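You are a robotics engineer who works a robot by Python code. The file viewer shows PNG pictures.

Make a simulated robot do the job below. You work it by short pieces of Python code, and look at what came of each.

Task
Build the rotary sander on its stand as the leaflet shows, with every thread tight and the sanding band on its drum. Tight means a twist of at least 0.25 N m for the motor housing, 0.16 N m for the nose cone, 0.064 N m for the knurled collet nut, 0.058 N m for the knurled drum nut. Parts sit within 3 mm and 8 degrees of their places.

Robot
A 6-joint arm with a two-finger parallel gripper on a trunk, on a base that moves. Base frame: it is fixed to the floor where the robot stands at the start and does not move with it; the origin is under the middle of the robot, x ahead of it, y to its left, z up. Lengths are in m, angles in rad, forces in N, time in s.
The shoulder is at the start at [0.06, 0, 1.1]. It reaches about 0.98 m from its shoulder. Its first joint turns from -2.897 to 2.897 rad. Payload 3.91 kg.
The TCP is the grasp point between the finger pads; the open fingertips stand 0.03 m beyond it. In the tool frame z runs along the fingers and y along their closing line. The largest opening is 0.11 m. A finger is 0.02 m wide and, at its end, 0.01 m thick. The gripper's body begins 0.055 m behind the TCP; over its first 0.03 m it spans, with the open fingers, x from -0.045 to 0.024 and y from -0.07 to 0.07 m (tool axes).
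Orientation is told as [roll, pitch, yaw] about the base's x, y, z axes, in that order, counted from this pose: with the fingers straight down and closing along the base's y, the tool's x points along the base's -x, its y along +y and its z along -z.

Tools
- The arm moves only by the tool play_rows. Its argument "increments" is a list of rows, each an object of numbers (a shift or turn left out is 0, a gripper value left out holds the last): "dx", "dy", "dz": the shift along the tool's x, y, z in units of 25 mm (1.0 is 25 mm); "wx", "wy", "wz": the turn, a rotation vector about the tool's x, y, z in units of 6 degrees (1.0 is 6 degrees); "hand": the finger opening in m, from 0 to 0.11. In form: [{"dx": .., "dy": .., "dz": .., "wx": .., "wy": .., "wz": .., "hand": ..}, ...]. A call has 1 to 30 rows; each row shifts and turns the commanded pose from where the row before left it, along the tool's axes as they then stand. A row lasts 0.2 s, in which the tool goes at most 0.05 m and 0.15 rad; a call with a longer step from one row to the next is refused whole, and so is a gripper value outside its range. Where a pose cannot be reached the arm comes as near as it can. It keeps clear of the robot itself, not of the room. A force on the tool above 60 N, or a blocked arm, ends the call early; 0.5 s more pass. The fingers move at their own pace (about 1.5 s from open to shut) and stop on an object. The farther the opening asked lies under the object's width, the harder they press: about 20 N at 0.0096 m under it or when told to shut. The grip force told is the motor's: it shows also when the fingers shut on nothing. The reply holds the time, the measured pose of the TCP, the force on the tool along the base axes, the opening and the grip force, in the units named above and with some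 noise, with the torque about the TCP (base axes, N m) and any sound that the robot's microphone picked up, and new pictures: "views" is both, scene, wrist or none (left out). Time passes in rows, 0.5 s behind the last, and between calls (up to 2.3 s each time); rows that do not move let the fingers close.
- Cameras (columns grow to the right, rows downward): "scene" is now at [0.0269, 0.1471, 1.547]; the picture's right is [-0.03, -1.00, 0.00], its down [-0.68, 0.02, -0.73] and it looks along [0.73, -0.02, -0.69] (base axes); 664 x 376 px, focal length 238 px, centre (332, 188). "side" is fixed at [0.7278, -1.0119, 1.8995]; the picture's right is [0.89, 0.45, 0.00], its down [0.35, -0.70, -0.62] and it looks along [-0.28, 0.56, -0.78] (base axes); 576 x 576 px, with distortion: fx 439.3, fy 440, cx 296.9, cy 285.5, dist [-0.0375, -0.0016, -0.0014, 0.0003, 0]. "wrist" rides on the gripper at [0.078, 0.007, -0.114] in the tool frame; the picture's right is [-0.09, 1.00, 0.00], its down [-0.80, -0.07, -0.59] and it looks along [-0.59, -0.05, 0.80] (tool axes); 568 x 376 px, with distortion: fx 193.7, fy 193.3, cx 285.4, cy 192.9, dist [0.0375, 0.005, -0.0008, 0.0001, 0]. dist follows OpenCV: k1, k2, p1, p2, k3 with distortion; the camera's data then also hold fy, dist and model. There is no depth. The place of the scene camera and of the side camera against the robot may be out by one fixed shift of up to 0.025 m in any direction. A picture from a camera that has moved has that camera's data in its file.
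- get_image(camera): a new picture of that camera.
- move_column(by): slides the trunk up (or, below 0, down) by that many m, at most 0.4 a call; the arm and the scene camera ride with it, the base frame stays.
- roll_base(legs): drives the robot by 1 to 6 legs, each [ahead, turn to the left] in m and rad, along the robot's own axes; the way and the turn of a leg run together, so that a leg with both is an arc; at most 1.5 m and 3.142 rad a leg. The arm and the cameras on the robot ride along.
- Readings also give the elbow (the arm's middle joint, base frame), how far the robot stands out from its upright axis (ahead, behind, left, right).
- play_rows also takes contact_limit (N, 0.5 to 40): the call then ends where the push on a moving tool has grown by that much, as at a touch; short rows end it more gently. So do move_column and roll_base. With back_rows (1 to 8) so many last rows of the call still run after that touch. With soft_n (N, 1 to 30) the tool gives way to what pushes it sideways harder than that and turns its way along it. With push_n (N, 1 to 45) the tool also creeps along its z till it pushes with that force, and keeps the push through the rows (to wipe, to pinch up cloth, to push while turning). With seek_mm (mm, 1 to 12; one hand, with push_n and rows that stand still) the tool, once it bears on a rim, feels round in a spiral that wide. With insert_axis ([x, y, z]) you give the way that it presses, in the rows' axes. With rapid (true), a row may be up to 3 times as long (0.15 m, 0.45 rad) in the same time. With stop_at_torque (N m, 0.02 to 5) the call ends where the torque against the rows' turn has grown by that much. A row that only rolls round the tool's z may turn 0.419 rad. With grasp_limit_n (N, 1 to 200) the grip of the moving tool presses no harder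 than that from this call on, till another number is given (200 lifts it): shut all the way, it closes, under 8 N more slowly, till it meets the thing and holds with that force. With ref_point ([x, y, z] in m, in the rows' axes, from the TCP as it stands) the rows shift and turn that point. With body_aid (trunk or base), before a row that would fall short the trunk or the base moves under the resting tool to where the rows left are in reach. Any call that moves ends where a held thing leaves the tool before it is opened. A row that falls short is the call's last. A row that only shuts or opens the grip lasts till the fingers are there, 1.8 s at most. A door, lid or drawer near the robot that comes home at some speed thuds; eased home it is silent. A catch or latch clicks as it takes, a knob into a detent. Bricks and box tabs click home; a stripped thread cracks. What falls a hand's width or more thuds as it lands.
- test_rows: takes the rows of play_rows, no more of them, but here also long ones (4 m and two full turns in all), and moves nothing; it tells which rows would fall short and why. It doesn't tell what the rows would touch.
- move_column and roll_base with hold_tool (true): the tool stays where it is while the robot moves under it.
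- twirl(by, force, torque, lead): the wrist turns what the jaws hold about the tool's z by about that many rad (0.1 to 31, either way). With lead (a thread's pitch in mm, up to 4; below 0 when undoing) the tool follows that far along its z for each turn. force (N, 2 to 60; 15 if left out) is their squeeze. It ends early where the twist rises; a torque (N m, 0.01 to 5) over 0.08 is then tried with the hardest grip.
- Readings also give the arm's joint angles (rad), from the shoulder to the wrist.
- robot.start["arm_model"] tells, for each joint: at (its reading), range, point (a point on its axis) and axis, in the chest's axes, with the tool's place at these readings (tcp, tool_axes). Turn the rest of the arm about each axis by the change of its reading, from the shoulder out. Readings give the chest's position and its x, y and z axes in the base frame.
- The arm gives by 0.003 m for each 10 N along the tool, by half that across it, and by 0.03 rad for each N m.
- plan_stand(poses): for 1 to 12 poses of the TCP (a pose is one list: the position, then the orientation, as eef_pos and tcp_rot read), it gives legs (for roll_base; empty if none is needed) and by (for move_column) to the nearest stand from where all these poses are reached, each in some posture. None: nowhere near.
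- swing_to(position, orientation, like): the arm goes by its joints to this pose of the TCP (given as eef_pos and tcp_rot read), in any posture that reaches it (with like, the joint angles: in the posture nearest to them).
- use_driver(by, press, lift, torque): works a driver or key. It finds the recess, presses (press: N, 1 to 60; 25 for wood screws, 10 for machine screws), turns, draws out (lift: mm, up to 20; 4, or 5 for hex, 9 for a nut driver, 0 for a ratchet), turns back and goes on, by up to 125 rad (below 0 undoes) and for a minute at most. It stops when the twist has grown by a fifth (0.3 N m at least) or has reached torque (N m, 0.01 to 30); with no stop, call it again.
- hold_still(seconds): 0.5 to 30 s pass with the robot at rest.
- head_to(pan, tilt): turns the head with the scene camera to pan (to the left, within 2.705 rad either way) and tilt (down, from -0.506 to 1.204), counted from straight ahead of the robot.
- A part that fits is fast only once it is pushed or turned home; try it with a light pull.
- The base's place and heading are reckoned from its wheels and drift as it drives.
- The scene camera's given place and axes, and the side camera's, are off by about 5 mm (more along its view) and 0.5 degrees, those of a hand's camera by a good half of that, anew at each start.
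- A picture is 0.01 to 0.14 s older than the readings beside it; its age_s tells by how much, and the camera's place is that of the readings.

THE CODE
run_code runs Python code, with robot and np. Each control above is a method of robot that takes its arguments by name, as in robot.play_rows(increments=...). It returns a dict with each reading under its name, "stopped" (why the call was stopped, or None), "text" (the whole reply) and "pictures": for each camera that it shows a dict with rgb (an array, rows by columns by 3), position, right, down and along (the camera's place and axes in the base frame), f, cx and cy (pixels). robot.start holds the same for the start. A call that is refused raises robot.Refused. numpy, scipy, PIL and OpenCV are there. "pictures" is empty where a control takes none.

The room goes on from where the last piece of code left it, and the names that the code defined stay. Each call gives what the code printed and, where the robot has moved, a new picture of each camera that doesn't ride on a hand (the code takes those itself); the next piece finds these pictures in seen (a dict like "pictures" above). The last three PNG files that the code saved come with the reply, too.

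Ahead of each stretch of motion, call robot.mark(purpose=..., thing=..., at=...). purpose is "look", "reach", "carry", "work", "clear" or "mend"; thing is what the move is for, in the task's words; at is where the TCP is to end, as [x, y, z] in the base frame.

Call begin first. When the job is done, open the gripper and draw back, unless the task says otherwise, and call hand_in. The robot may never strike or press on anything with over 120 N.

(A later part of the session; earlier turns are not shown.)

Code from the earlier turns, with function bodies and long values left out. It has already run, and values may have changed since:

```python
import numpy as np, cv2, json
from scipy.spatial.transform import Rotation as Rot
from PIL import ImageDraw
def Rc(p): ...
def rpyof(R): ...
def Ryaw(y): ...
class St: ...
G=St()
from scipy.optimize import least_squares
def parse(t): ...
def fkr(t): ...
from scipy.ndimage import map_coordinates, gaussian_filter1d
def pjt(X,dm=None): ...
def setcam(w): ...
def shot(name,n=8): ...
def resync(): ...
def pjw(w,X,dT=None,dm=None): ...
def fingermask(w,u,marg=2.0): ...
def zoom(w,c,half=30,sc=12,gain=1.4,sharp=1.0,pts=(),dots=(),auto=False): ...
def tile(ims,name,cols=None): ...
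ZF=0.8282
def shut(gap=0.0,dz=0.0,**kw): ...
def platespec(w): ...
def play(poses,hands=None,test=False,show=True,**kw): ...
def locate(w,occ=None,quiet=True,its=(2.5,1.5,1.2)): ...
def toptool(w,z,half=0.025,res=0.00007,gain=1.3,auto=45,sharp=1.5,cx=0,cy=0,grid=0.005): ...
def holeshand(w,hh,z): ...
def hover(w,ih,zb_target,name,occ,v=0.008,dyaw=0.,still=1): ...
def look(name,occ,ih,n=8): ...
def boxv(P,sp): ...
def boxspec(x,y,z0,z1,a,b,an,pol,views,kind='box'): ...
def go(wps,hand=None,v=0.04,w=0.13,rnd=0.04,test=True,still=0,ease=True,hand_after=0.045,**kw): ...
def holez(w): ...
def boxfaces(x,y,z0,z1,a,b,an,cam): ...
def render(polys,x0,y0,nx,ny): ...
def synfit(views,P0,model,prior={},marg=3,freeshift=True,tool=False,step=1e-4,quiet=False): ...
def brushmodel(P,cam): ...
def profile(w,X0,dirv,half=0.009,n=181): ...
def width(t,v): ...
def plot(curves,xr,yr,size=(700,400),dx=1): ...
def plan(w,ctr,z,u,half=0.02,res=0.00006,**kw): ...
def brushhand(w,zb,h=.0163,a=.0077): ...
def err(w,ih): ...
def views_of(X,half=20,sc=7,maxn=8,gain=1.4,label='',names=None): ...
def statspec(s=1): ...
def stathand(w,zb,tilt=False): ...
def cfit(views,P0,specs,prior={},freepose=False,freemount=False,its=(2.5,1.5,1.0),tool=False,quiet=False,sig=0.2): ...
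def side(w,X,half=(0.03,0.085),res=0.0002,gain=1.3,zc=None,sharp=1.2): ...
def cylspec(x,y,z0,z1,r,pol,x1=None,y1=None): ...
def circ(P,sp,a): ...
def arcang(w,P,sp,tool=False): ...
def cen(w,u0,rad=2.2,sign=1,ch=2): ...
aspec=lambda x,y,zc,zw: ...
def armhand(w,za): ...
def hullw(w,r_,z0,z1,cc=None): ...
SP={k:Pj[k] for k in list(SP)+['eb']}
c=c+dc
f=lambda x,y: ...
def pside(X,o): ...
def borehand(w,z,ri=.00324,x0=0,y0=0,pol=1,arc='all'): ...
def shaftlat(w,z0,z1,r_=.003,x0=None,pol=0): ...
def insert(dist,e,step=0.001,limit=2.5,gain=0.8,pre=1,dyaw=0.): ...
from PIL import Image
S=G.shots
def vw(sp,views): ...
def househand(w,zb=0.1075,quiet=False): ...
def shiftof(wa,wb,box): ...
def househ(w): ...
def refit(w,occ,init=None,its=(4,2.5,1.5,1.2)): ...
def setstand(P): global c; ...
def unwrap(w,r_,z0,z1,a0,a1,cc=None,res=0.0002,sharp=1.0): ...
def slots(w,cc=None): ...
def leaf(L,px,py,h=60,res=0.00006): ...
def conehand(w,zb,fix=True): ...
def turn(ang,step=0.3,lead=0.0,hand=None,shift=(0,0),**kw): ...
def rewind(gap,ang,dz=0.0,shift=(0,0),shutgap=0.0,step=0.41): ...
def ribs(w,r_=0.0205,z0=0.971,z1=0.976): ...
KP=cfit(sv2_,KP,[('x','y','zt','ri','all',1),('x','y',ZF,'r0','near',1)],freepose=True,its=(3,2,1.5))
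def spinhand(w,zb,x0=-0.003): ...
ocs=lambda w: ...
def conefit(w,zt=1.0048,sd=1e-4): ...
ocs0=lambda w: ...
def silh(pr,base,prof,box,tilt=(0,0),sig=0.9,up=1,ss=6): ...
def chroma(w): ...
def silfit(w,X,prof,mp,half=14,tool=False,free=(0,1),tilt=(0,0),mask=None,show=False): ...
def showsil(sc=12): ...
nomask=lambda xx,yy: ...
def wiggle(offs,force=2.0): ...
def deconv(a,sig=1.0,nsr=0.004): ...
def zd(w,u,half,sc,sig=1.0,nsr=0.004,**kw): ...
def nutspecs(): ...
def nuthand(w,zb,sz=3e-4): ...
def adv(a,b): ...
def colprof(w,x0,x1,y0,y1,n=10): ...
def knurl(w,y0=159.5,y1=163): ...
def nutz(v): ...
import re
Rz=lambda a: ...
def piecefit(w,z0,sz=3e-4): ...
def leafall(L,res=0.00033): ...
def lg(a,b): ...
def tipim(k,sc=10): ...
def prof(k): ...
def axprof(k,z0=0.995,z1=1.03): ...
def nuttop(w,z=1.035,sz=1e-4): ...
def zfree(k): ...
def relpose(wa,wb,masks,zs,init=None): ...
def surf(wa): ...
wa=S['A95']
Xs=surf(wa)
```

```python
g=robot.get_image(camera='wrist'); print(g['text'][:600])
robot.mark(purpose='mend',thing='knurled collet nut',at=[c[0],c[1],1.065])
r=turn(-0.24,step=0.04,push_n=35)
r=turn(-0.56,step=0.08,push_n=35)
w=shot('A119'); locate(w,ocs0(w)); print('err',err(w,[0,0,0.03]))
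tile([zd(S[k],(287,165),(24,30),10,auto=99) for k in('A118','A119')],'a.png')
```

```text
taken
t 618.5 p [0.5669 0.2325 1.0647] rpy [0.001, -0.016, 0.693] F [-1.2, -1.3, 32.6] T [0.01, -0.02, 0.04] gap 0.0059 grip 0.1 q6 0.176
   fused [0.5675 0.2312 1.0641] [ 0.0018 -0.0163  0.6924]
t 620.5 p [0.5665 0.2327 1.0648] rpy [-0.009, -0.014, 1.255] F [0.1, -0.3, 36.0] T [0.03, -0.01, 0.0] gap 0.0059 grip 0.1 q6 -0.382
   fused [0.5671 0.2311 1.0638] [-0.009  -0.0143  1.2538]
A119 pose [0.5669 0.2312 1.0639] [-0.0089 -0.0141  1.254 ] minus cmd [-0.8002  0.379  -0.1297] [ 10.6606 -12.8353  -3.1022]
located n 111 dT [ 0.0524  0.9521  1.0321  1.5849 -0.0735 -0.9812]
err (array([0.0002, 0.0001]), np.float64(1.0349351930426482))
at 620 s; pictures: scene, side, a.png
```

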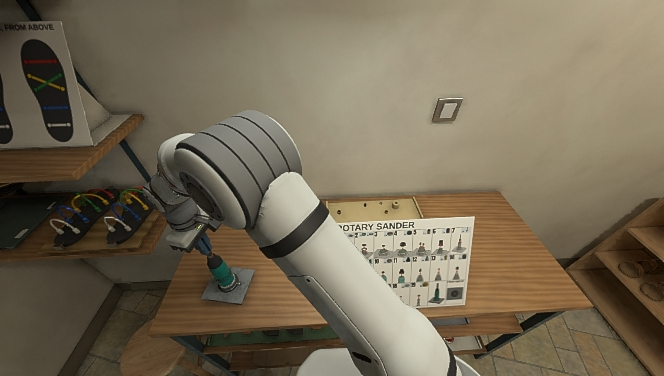

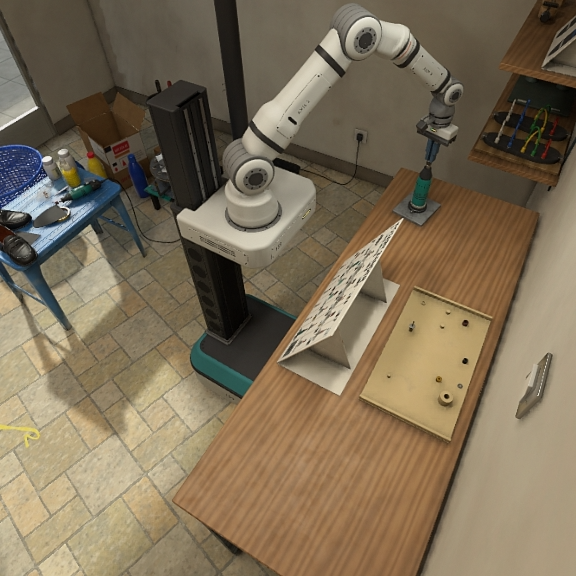

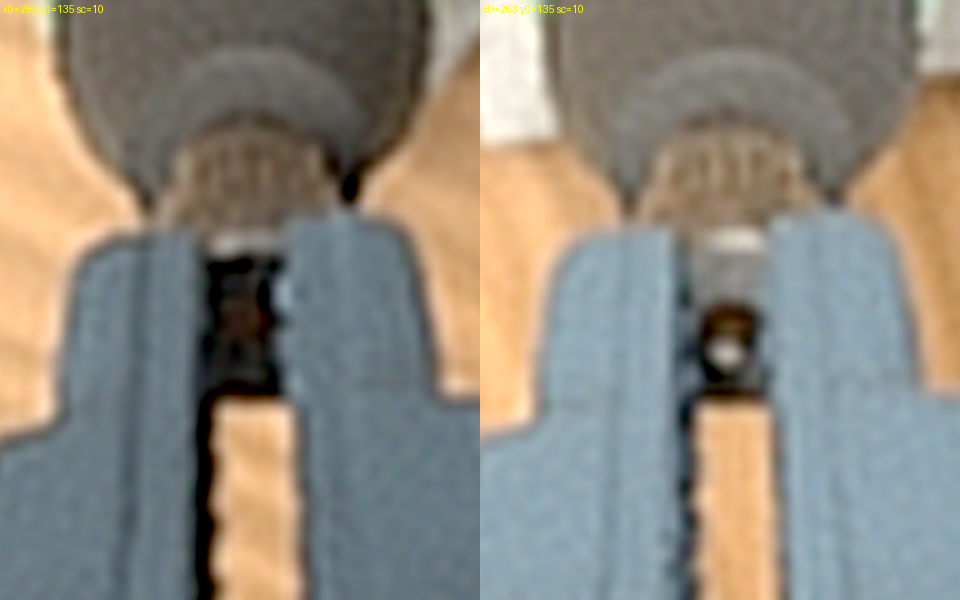

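```python
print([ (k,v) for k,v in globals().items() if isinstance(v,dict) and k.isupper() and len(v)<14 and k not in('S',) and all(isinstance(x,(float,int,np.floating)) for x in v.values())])
X=[0.8069,-0.1475,0.84]
cands=[]
for n,w_ in S.items():
    if n[0] in 'TB':
        cc=(np.array(X)-w_['position'])@Rc(w_)
        if cc[2]>0.03 and abs(cc[0]/cc[2])<1.45 and abs(cc[1]/cc[2])<.95 and fingermask(w_,pjw(w_,X),0)[0]:
            d=np.array(X)-w_['position']; cands.append((np.linalg.norm(d),n,np.degrees(np.arctan2(np.hypot(*d[:2]),-d[2]))))
cands.sort(); print(cands[:14])
```

```text
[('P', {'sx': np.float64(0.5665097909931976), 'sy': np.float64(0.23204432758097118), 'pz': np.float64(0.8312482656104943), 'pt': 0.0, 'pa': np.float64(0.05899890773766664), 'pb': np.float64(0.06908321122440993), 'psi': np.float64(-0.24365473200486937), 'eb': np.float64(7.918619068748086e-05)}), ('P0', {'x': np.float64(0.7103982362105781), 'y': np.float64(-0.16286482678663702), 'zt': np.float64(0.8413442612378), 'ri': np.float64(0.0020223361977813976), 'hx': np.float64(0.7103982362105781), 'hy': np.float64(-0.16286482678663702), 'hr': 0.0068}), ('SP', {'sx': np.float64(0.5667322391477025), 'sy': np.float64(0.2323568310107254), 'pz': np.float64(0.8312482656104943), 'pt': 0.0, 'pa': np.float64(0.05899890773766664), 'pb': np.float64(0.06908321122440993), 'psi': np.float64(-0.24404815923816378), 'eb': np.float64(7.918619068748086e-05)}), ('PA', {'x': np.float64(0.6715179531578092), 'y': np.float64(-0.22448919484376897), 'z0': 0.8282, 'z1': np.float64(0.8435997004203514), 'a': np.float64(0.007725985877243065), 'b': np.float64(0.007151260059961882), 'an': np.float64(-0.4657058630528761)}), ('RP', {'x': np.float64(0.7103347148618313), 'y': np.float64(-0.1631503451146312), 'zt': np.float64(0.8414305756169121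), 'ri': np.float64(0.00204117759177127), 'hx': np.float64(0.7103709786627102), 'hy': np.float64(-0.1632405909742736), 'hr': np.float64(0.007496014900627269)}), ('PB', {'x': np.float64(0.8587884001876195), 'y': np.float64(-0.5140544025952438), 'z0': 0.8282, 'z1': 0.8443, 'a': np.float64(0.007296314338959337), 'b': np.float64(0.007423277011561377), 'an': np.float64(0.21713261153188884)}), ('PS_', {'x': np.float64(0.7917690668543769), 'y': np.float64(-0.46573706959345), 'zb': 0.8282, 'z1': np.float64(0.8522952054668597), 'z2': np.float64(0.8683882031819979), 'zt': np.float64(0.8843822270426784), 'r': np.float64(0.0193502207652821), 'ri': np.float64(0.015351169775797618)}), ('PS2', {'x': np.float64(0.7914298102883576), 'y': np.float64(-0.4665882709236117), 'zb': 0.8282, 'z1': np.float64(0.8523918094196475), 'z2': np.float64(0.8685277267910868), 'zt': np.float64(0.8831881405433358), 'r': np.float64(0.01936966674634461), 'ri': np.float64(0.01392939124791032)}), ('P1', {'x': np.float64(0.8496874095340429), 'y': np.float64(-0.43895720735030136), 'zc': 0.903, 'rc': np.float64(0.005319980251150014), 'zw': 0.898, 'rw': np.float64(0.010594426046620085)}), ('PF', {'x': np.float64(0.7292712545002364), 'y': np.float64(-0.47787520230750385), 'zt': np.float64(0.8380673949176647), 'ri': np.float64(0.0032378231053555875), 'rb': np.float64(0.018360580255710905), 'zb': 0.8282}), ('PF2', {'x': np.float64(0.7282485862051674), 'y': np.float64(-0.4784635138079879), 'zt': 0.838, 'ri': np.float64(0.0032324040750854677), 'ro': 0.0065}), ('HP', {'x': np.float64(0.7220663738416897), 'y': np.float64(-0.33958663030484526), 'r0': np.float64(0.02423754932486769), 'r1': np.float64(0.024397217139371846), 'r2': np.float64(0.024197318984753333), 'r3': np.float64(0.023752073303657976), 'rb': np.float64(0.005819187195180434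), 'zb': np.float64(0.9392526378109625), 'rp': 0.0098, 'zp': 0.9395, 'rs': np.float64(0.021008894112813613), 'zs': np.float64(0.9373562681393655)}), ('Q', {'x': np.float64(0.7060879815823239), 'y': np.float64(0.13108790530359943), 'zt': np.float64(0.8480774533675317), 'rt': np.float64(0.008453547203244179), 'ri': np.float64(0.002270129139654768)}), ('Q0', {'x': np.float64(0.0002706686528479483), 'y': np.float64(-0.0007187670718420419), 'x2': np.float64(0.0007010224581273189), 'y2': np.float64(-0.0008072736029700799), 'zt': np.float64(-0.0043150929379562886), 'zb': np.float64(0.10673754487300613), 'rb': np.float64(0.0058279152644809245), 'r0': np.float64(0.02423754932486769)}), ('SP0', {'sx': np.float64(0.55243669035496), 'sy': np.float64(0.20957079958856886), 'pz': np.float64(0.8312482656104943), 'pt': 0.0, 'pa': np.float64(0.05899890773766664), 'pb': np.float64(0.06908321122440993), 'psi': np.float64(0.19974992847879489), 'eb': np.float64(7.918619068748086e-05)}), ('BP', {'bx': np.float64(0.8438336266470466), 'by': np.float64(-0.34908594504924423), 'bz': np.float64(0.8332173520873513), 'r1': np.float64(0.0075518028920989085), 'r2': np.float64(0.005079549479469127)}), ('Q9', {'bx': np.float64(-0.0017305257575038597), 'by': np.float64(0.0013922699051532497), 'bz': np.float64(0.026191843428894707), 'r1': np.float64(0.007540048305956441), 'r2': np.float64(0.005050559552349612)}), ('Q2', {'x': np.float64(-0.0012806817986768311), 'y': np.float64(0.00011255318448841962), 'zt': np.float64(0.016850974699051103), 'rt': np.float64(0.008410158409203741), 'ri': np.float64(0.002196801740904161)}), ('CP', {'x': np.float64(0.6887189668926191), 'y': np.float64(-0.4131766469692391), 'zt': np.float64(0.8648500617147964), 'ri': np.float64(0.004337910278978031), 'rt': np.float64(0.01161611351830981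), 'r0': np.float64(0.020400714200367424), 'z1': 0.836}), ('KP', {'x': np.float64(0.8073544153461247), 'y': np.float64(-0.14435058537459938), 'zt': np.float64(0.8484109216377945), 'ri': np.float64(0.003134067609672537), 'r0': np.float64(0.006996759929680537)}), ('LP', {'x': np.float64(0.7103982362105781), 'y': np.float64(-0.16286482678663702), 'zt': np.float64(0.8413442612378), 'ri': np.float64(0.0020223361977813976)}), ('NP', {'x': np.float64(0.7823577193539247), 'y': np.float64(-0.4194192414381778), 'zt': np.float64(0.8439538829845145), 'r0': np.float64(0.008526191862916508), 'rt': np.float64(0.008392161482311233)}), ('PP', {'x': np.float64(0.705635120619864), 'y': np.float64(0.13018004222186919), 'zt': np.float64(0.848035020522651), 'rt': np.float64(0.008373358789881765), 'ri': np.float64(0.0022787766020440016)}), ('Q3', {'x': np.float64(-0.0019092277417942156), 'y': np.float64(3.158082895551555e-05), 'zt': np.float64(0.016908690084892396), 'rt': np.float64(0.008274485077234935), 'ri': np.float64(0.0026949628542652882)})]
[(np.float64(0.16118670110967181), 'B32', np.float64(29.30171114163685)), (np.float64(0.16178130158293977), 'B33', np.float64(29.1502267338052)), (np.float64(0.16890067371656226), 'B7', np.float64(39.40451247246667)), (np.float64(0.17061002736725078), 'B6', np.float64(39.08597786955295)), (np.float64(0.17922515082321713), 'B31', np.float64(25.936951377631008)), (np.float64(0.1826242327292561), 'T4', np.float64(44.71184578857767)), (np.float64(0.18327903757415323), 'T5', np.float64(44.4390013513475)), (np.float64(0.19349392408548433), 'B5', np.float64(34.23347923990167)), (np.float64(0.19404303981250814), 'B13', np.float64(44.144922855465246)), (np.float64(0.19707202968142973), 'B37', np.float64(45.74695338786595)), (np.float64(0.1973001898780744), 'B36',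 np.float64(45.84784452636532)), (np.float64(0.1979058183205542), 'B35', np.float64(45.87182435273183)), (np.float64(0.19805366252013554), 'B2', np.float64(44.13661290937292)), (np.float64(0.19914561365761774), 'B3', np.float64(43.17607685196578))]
at 620 s; pictures: none, as the robot has not moved
```

```python
ims=[]
for n in ['B7','T4','B13','B3','B2','T2']:
    v=dict(S[n]); v['rgbf']=deconv(v['rgbf'],1.0,0.01)
    a=np.linspace(0,6.283,28,endpoint=False); ring=lambda r_,z:list(pjw(v,np.c_[KP['x']+r_*np.cos(a),KP['y']+r_*np.sin(a),np.full(28,z)]))
    im=zoom(v,pjw(v,[KP['x'],KP['y'],0.838])[0],24,10,sharp=0,auto=99.5,pts=ring(.007,ZF)+ring(.007,ZF+0.0115)+ring(.0046,KP['zt'])); ImageDraw.Draw(im).text((3,20),n,fill='yellow'); ims.append(im)
tile(ims,'a.png',3)
```

```text
at 620 s; pictures: a.png
```

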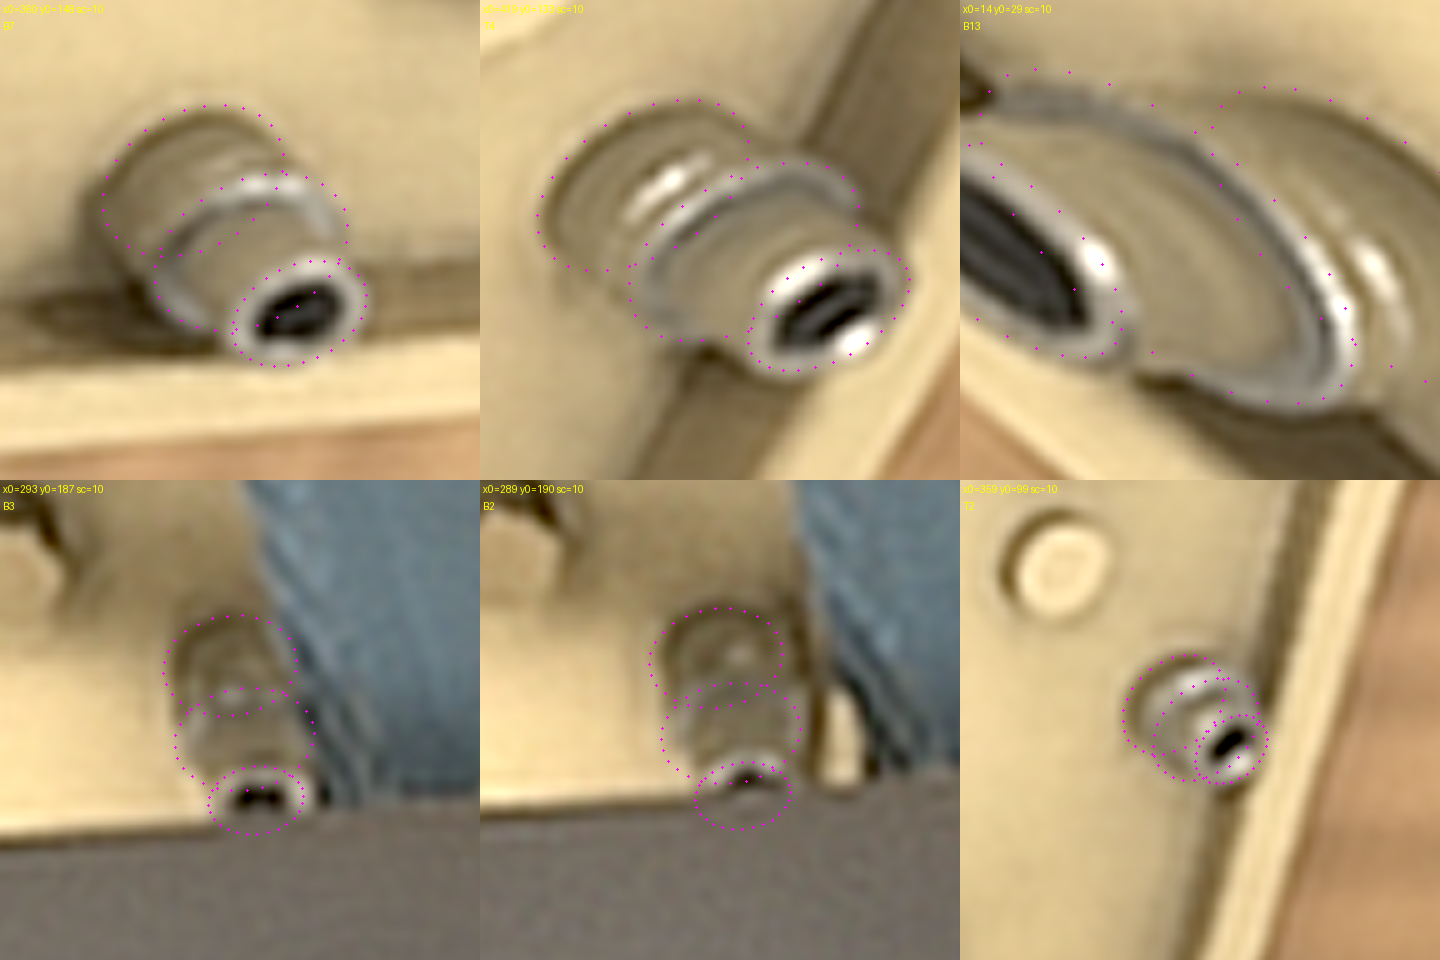

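```python
r=turn(-2.35,step=0.2,push_n=6)
print(G.C[:3,3],rpyof(G.C[:3,:3]))
resync(); yw=rpyof(G.C[:3,:3])[2]; G.C[:3,:3]=Ryaw(3.607); G.C[:2,3]=[0.5672,0.2310]; G.C[2,3]-=0.002
w=shot('A120'); locate(w,ocs0(w)); print('err',err(w,[0,0,0.03]))
zd(w,(287,165),(24,30),10,auto=99).save('a.png')
```

```text
t 623.4 p [0.5673 0.2327 1.0649] rpy [0.002, -0.001, -2.675] F [0.2, -0.2, 6.0] T [-0.02, 0.02, -0.02] gap 0.0059 grip 0.1 q6 -2.742
   fused [0.5674 0.2315 1.0651] [ 0.0004 -0.0015 -2.6747]
[0.5677 0.2308 1.0653] [ 0.      0.     -2.6762]
A120 pose [0.5673 0.2318 1.0651] [ 0.0003 -0.0012 -2.6751] minus cmd [0.0616 0.8474 1.9907] [-0.7939  0.9639  1.1311]
located n 112 dT [ 0.5611  0.4626  0.868   0.8731 -0.7902  0.2952]
err (array([ 0.0007, -0.0001]), np.float64(1.0359227063867082))
at 623 s; pictures: scene, side, a.png
```

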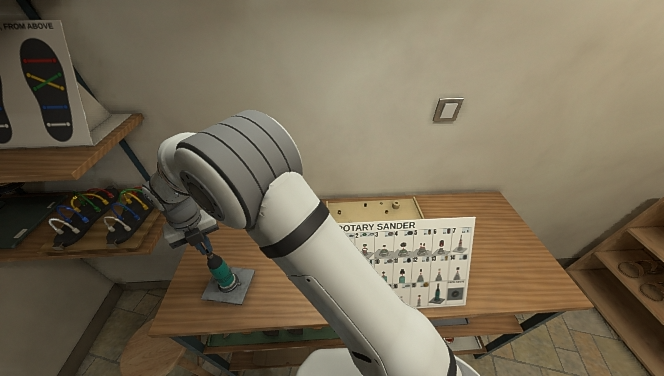

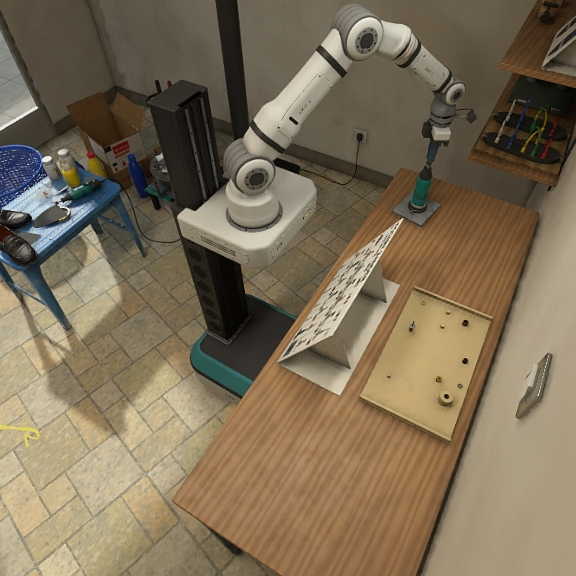

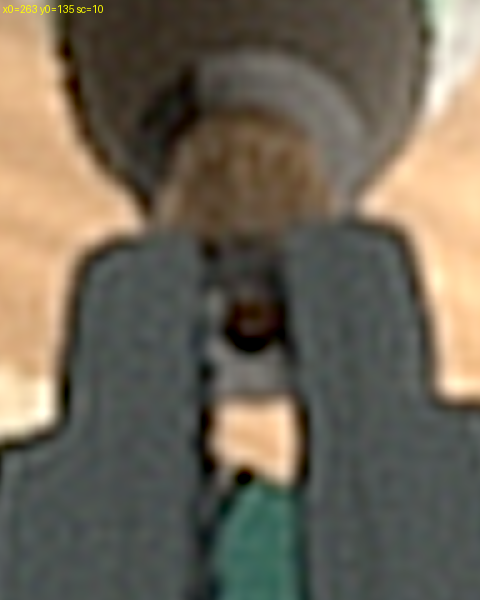

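```python
p=G.C[:3,3].copy(); R=G.C[:3,:3].copy(); p1=p+[-0.0004,0,0.005]
ps=[(p1,R)]+[(p1,R@Rz(5.5*(i+1)/14)) for i in range(14)]; R2=ps[-1][1]
ps+=[(p1-[0,0,0.018*f],R2) for f in(0.35,0.8,1.0)]
r=play(ps,[None]+[0.025]*(len(ps)-1))
w=shot('A121'); locate(w,ocs0(w)); print('err',err(w,[0,0,0.02])); nuttop(w,1.0345)
zd(w,(287,170),(24,30),10,auto=99).save('a.png')
```

```text
t 627.2 p [0.5652 0.2333 1.0486] rpy [0.002, -0.003, -1.89] F [-0.1, -0.1, -0.2] T [-0.03, 0.01, -0.02] gap 0.0248 grip 0.1 q6 2.761
   fused [0.5666 0.2328 1.0474] [ 0.0011 -0.002  -1.8908]
A121 pose [0.5667 0.2327 1.0477] [ 0.0016 -0.002  -1.8903] minus cmd [-0.0922  1.7424 -2.353 ] [-2.4181 -0.8454  2.7056]
located n 104 dT [ 0.4138 -0.4808  0.9682 -0.754  -0.6198  0.5359]
err (array([ 0.    , -0.0002]), np.float64(1.028679303548953))
fit n 36 mad px 0.196 x=566.59(0.08) y=232.20(0.11) zt=1034.50(0.10) rt=8.41(0.07) ri=2.67(0.07)
at 627 s; pictures: scene, side, a.png
```

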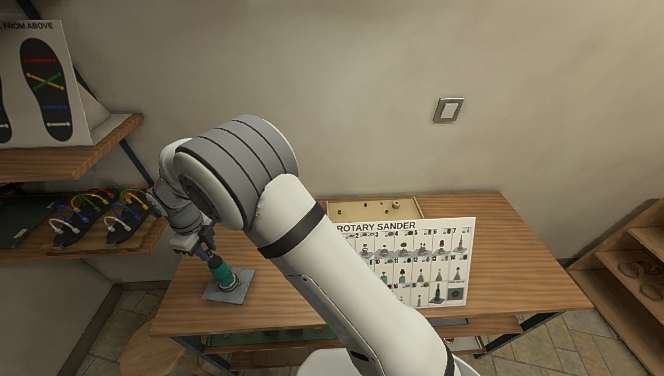

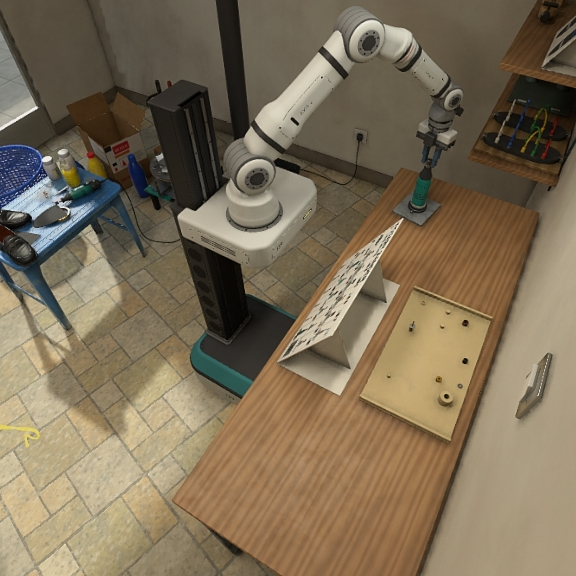

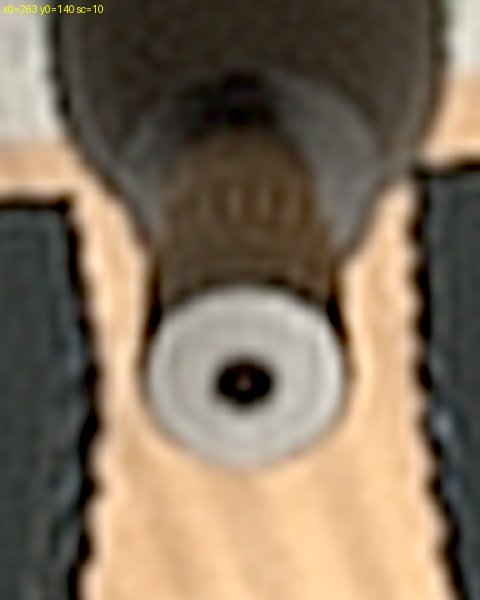

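```python
G.C[2,3]=1.047
def unstroke(dz=0.0012,push=4):
    shut()
    r=turn(-5.5,step=0.3,push_n=push)
    return r
def back(dz,gap=0.024):
    p=G.C[:3,3].copy(); R=G.C[:3,:3].copy(); p1=p+[0,0,dz]
    ps=[(p1,R)]+[(p1,R@Rz(5.5*(i+1)/14)) for i in range(14)]
    return play(ps,[gap]*len(ps))
unstroke(); back(0.0012)
w=shot('A122'); locate(w,ocs0(w)); print('err',err(w,[0,0,0.02])); nuttop(w,1.0345)
def topz(k,ref='A121'):
    wa=S[ref]; o=relpose(wa,S[k],[surf(wa)],None); v=dict(S[k]); v['T']=(wa['T'][0]+o[0][:3]*1e-3,Rot.from_rotvec(o[0][3:]*1e-3).as_matrix()@wa['T'][1]); v['T0']=v['T']; setcam(v)
    out=[]
    for z in (1.0345,):
        Qq=cfit([v],dict(x=0.56659,y=0.2322,zt=z+0.001,rt=0.0078),[('x','y','zt','rt','all',0)],prior=dict(y=0,rt=3e-4),its=(3,2,1.5),quiet=True)
    return round(Qq['zt']*1e3,2),round(Qq['x']*1e3,2),round(v['T'][0][2]*1e3,2)
print(topz('A121'),topz('A122'))
tile([zd(S[k],pjw(S[k],[c[0],c[1],1.022])[0],(20,28),10,auto=99) for k in('A121','A122')],'a.png')
```

```text
t 628.0 p [0.5653 0.2334 1.0484] rpy [0.002, -0.003, -1.888] F [-0.05, -0.14, 0.01] T [0.03, 0.01, -0.01] gap 0.0162 grip 20.3 q6 2.759
   fused [0.5666 0.2328 1.0474] [ 0.0012 -0.0019 -1.8888]
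t 632.3 p [0.5647 0.2332 1.049 ] rpy [0.003, 0.001, -2.669] F [0.8, -0.2, 5.2] T [-0.02, 0.0, 0.0] gap 0.0162 grip 20.6 q6 -2.742
   fused [0.5654 0.2327 1.0477] [ 0.0017  0.0009 -2.6693]
t 635.7 p [0.5652 0.233  1.0487] rpy [-0.001, -0.003, -1.899] F [0.4, -0.3, 1.0] T [-0.01, -0.02, 0.01] gap 0.0244 grip 0.0 q6 2.766
   fused [0.5661 0.2326 1.0475] [-0.0017 -0.0025 -1.8985]
A122 pose [0.5659 0.2325 1.0478] [-0.0015 -0.0024 -1.8985] minus cmd [-0.9081  1.4906 -0.7698] [-1.7645  2.1789 -5.4806]
located n 105 dT [ 0.9583 -0.3389  1.2052 -0.4735 -1.4834  0.6203]
err (array([-0.0003, -0.0003]), np.float64(1.0289908048463094))
fit n 37 mad px 0.128 x=566.75(0.08) y=231.89(0.10) zt=1034.51(0.10) rt=8.46(0.07) ri=2.71(0.07)
(np.float64(1035.07), np.float64(566.64), np.float64(1048.68)) (np.float64(1035.66), np.float64(567.19), np.float64(1048.69))
at 636 s; pictures: scene, side, a.png
```

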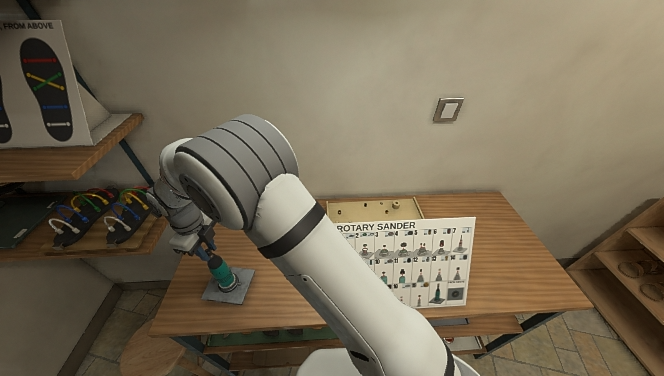

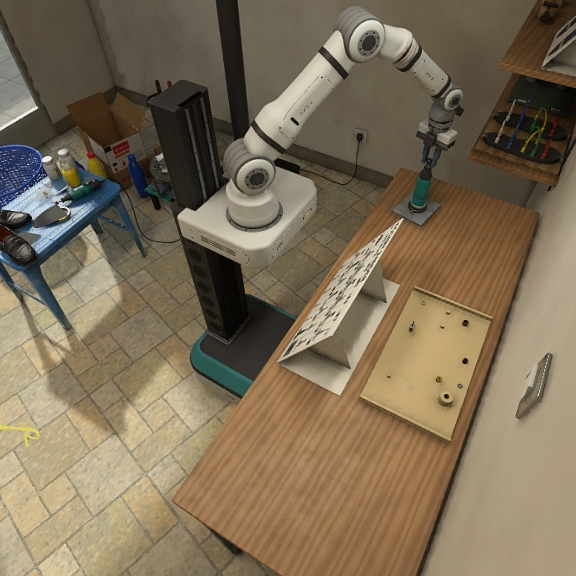

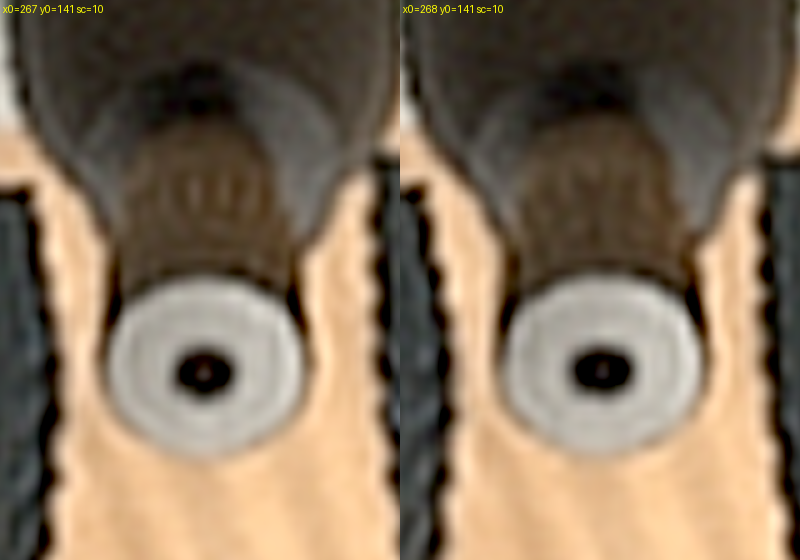

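```python
unstroke(); back(0.0012)
w=shot('A123'); locate(w,ocs0(w)); print('err',err(w,[0,0,0.02]))
print(topz('A123'))
tile([zd(S[k],pjw(S[k],[c[0],c[1],1.022])[0],(20,28),10,auto=99) for k in('A121','A122','A123')],'a.png')
```

```text
t 636.4 p [0.5653 0.233  1.0486] rpy [0.0, 0.0, -1.889] F [-0.07, -0.28, 0.1] T [-0.03, 0.01, 0.02] gap 0.0164 grip 20.1 q6 2.758
   fused [0.5665 0.2324 1.0474] [-0.0013 -0.0013 -1.8903]
t 640.7 p [0.5647 0.2332 1.0488] rpy [0.003, 0.005, -2.666] F [0.1, -0.7, 5.0] T [-0.03, 0.03, -0.01] gap 0.0164 grip 20.0 q6 -2.742
   fused [0.5659 0.2328 1.0482] [ 0.0022  0.006  -2.6665]
t 644.1 p [0.5666 0.2323 1.0475] rpy [0.001, 0.001, -1.892] F [1.1, 0.1, -0.7] T [0.01, 0.0, 0.03] gap 0.0244 grip 0.0 q6 2.763
   fused [0.5672 0.2325 1.0466] [ 0.0009  0.0015 -1.8932]
A123 pose [0.5672 0.2326 1.0469] [ 0.0013  0.0011 -1.8929] minus cmd [ 0.3609  1.6427 -3.6736] [ 0.6277 -1.5881  0.0616]
located n 106 dT [-0.0165 -0.5367  0.9399 -0.8108  0.0518  0.4237]
err (array([ 0.    , -0.0003]), np.float64(1.0278117051129994))
(np.float64(1035.77), np.float64(567.66), np.float64(1048.65))
at 644 s; pictures: scene, side, a.png
```

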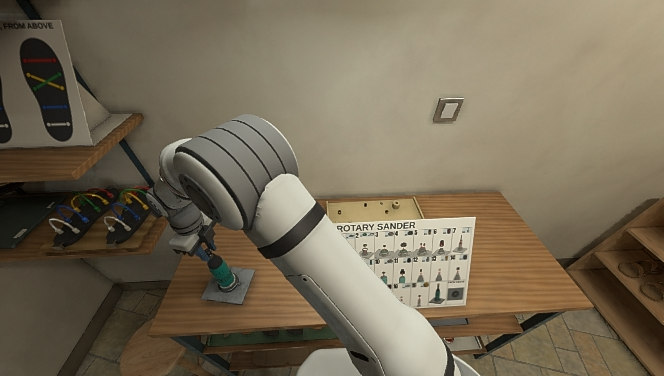

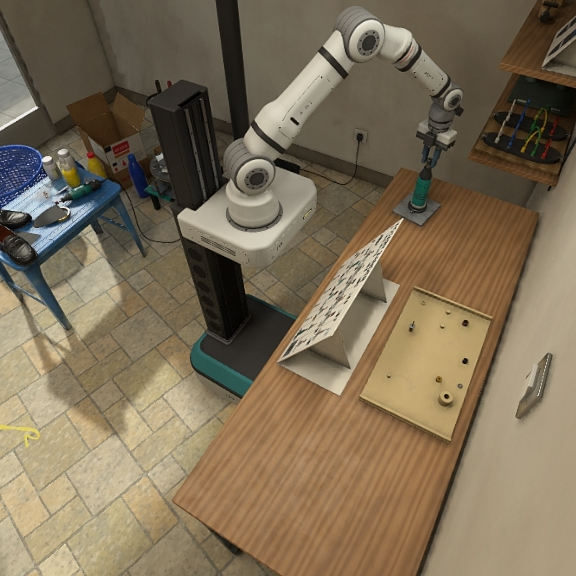

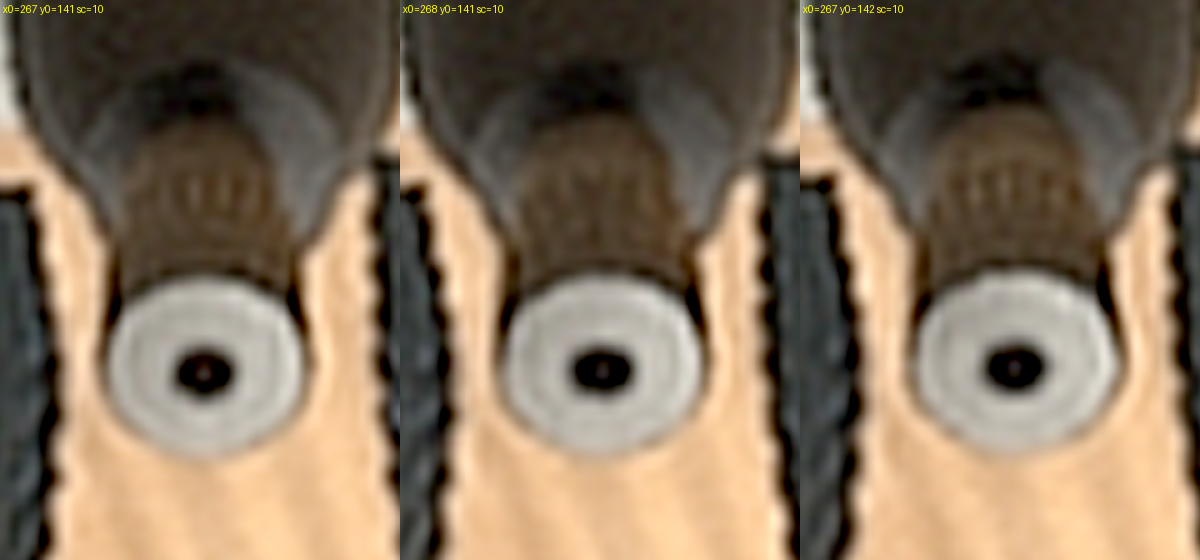

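```python
def piecelen(k,show=None):
    v=S[k]; az=v['position'][:2]-c; d=np.linalg.norm(az); az/=d; h=v['position'][2]; ey=np.array([-az[1],az[0]])
    Qq=cfit([v],dict(x=c[0],y=c[1],zt=1.035,rt=0.0078),[('x','y','zt','rt','all',0)],prior=dict(zt=0,rt=3e-4),its=(3,2,1.5),quiet=True); cc=np.array([Qq['x'],Qq['y']])
    Qb=cfit([v],dict(x=cc[0],y=cc[1],zb=1.0052,r=0.0066),[('x','y','zb','r','near',[-1,-1,0])],prior=dict(zb=0,r=0),its=(2,1.5,1.2),quiet=True); cb=np.array([Qb['x'],Qb['y']])
    n=sum(len(o[2]) for o in G.fit['ob'])
    return k,np.round((cc-c)*1e3,2),np.round((cb-c)*1e3,2),'top-bottom along view',round(-(cc-cb)@az*1e3,2),'-> dz',round(-(cc-cb)@az*1e3*(h-1.035)/d,2),'lateral',round((cc-cb)@ey*1e3,2),round(Qq['rt']*1e3,3),n
for k in('A121','A122','A123'): print(piecelen(k))
im=Image.new('RGB',(1400,600),'white'); dr=ImageDraw.Draw(im)
for j,(k,col) in enumerate((('A121','red'),('A122','green'),('A123','blue'))):
    v=S[k]; g=deconv(v['rgbf'],0.9,0.01); Qq=cfit([v],dict(x=c[0],y=c[1],zt=1.035,rt=0.0078),[('x','y','zt','rt','all',0)],prior=dict(zt=0,rt=3e-4),its=(3,2,1.5),quiet=True)
    u=pjw(v,[Qq['x'],Qq['y'],1.035])[0]; ys=np.arange(-36,12,0.1)
    pf=np.mean([map_coordinates(g[...,0],[u[1]+ys,u[0]+dx+0*ys],order=3) for dx in(-2,-1,0,1,2)],0)
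    dr.line([(float((y+36)*29),float(590-p_*4)) for y,p_ in zip(ys,pf)],fill=col)
im.save('a.png')
```

```text
('A121', array([-0.31, -0.12]), array([-1.44, -0.03]), 'top-bottom along view', np.float64(-0.34), '-> dz', np.float64(-0.53), 'lateral', np.float64(-1.09), np.float64(8.103), 9)
('A122', array([-0.19, -0.4 ]), array([-1.07, -0.05]), 'top-bottom along view', np.float64(-0.01), '-> dz', np.float64(-0.01), 'lateral', np.float64(-0.95), np.float64(8.133), 10)
('A123', array([ 0.43, -0.44]), array([-0.8,  0.1]), 'top-bottom along view', np.float64(0.03), '-> dz', np.float64(0.05), 'lateral', np.float64(-1.35), np.float64(8.182), 9)
at 644 s; pictures: a.png
```

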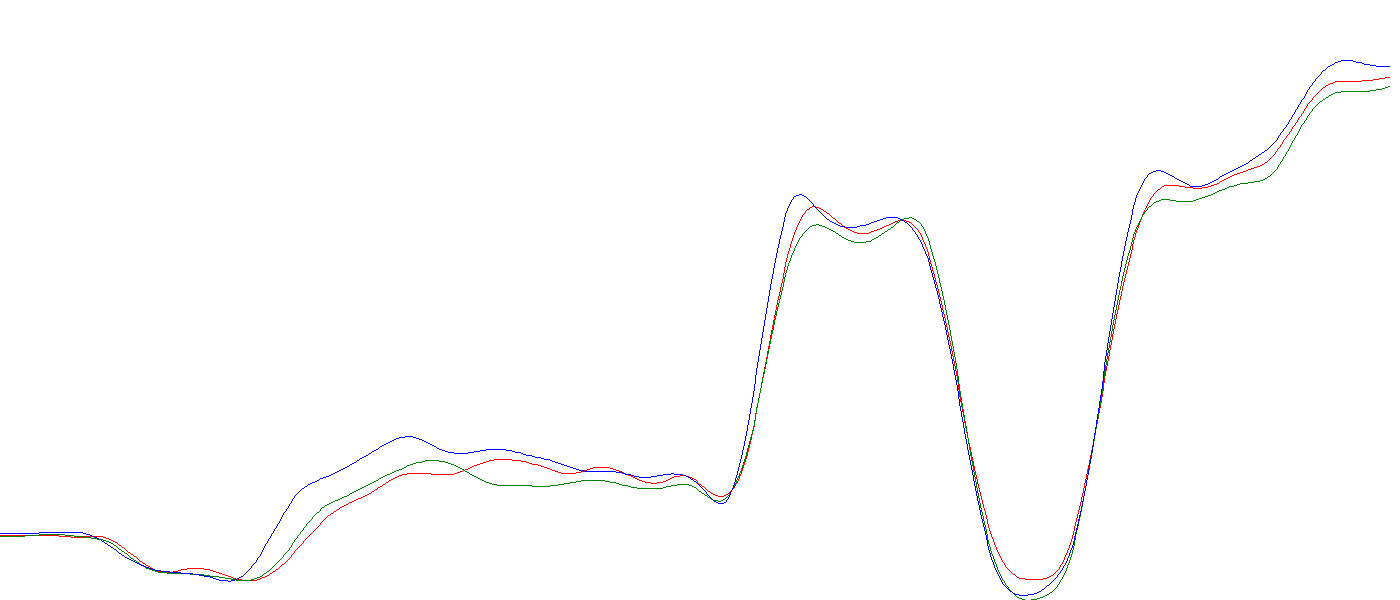

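```python
G.C[2,3]=1.0465
unstroke(); back(0.0025); unstroke(); back(0.0025)
w=shot('A124'); locate(w,ocs0(w)); print('err',err(w,[0,0,0.02]))
print(topz('A124'),piecelen('A124'))
tile([zd(S[k],pjw(S[k],[c[0],c[1],1.022])[0],(20,28),10,auto=99) for k in('A121','A123','A124')],'a.png')
```

```text
t 644.6 p [0.5663 0.2309 1.0482] rpy [0.001, 0.001, -1.892] F [-0.37, -0.24, -0.01] T [-0.03, 0.01, 0.0] gap 0.0162 grip 20.4 q6 2.763
   fused [0.5666 0.2315 1.0472] [ 0.0008  0.001  -1.8932]
t 648.9 p [0.5666 0.2312 1.0486] rpy [-0.001, -0.001, -2.668] F [0.3, -0.7, 4.8] T [-0.01, 0.02, -0.05] gap 0.0161 grip 20.2 q6 -2.745
   fused [0.5668 0.232  1.0476] [-0.001  -0.001  -2.6695]
t 652.4 p [0.565  0.232  1.0502] rpy [0.0, -0.003, -1.889] F [-0.2, -0.1, 1.1] T [0.03, 0.0, 0.0] gap 0.0244 grip 0.1 q6 2.759
   fused [0.5656 0.2325 1.0491] [-0.0001 -0.0018 -1.8884]
t 653.1 p [0.5651 0.2316 1.0498] rpy [0.0, -0.003, -1.891] F [0.29, 0.1, 0.11] T [0.02, -0.04, 0.02] gap 0.0158 grip 19.9 q6 2.761
   fused [0.5663 0.232  1.049 ] [ 0.0004 -0.0007 -1.8916]
t 657.4 p [0.5651 0.2318 1.0505] rpy [0.0, 0.003, -2.666] F [0.5, 0.3, 4.6] T [-0.01, -0.03, 0.0] gap 0.0158 grip 20.1 q6 -2.747
   >> heard: snap
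   fused [0.5654 0.2321 1.0491] [ 0.0001  0.0016 -2.6655]
t 660.8 p [0.5659 0.2328 1.0514] rpy [-0.001, -0.003, -1.889] F [-0.7, 0.0, 0.4] T [0.02, -0.03, -0.02] gap 0.0242 grip 0.1 q6 2.756
   fused [0.5665 0.233  1.0504] [-0.0021 -0.0011 -1.8893]
A124 pose [0.5663 0.233  1.0505] [-0.0016 -0.0014 -1.8892] minus cmd [-0.4886  1.9807 -1.559 ] [-0.7939  1.9665  3.8131]
located n 107 dT [ 0.4869 -0.3359  1.2671 -0.4678 -0.741   0.6127]
err (array([-0.0004,  0.0002]), np.float64(1.0317273759625862))
(np.float64(1038.34), np.float64(566.94), np.float64(1050.81)) ('A124', array([-0.75, -2.1 ]), array([-0.59,  0.12]), 'top-bottom along view', np.float64(2.12), '-> dz', np.float64(3.42), 'lateral', np.float64(-0.67), np.float64(8.315), 10)
at 661 s; pictures: scene, side, a.png
```

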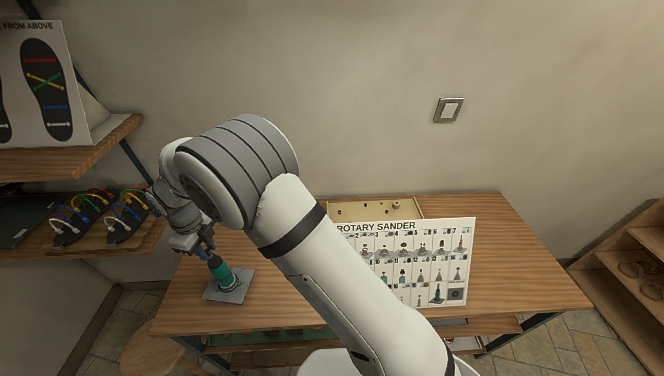

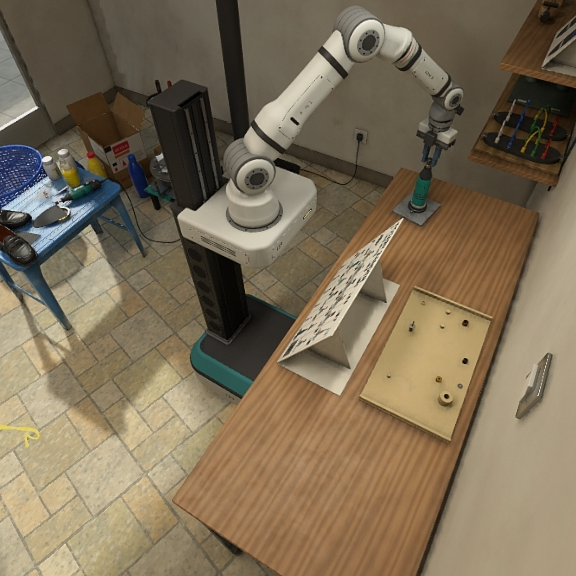

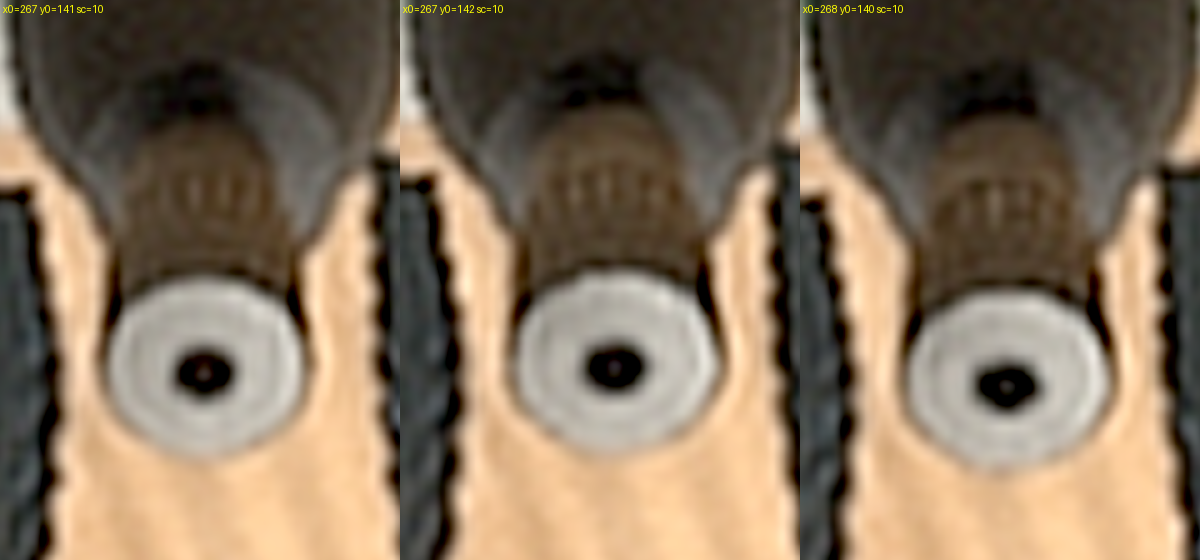

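```python
robot.mark(purpose='work',thing='knurled collet nut',at=[c[0],c[1],1.049])
def wind(dz=0.0,gap=0.024,ang=5.5):
    p=G.C[:3,3].copy(); R=G.C[:3,:3].copy(); p1=p+[0,0,dz]; n=int(np.ceil(ang/0.41))
    ps=([(p1,R)] if dz else [])+[(p1,R@Rz(-ang*(i+1)/n)) for i in range(n)]; hs=[gap]*len(ps)
    ps.append(ps[-1]); hs.append(0.0)
    return play(ps,hs,show=False)
G.C[2,3]=1.050
wind(); r=turn(5.5,step=0.3,push_n=3)
w=shot('A125'); locate(w,ocs0(w)); print(topz('A125'))
wind(0.0012); r=turn(5.5,step=0.3,push_n=3)
w=shot('A126'); locate(w,ocs0(w)); print(topz('A126'))
tile([zd(S[k],pjw(S[k],[c[0],c[1],1.022])[0],(20,28),10,auto=99) for k in('A124','A125','A126')],'a.png')
```

```text
t 669.0 p [0.5648 0.2324 1.0493] rpy [0.001, 0.003, -1.889] F [-0.2, 0.0, 2.9] T [0.02, 0.03, 0.02] gap 0.016 grip 19.5 q6 2.759
   fused [0.5655 0.2327 1.0483] [ 0.0014  0.003  -1.8884]
A125 pose [0.5655 0.2327 1.0485] [ 0.0021  0.0028 -1.8884] minus cmd [-1.3129  1.6975 -1.0553] [ 2.0089 -2.8974  4.6021]
located n 103 dT [ 1.0822 -0.2998  0.9928 -0.4843 -1.7058  0.5493]
(np.float64(1036.87), np.float64(566.65), np.float64(1050.3))
t 677.3 p [0.5657 0.2324 1.0476] rpy [0.004, -0.001, -1.894] F [0.1, 0.9, 3.1] T [0.01, -0.02, -0.01] gap 0.0164 grip 19.9 q6 2.766
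   fused [0.5661 0.2327 1.0468] [ 0.0023 -0.0004 -1.8942]
A126 pose [0.5658 0.2328 1.0471] [ 0.0026 -0.0006 -1.894 ] minus cmd [-1.0137  1.8489 -2.5662] [-1.3786 -2.2974 -0.985 ]
located n 100 dT [ 0.8941 -0.1363  0.8684 -0.2711 -1.3795  0.6881]
(np.float64(1035.1), np.float64(566.84), np.float64(1048.89))
at 677 s; pictures: scene, side, a.png
```

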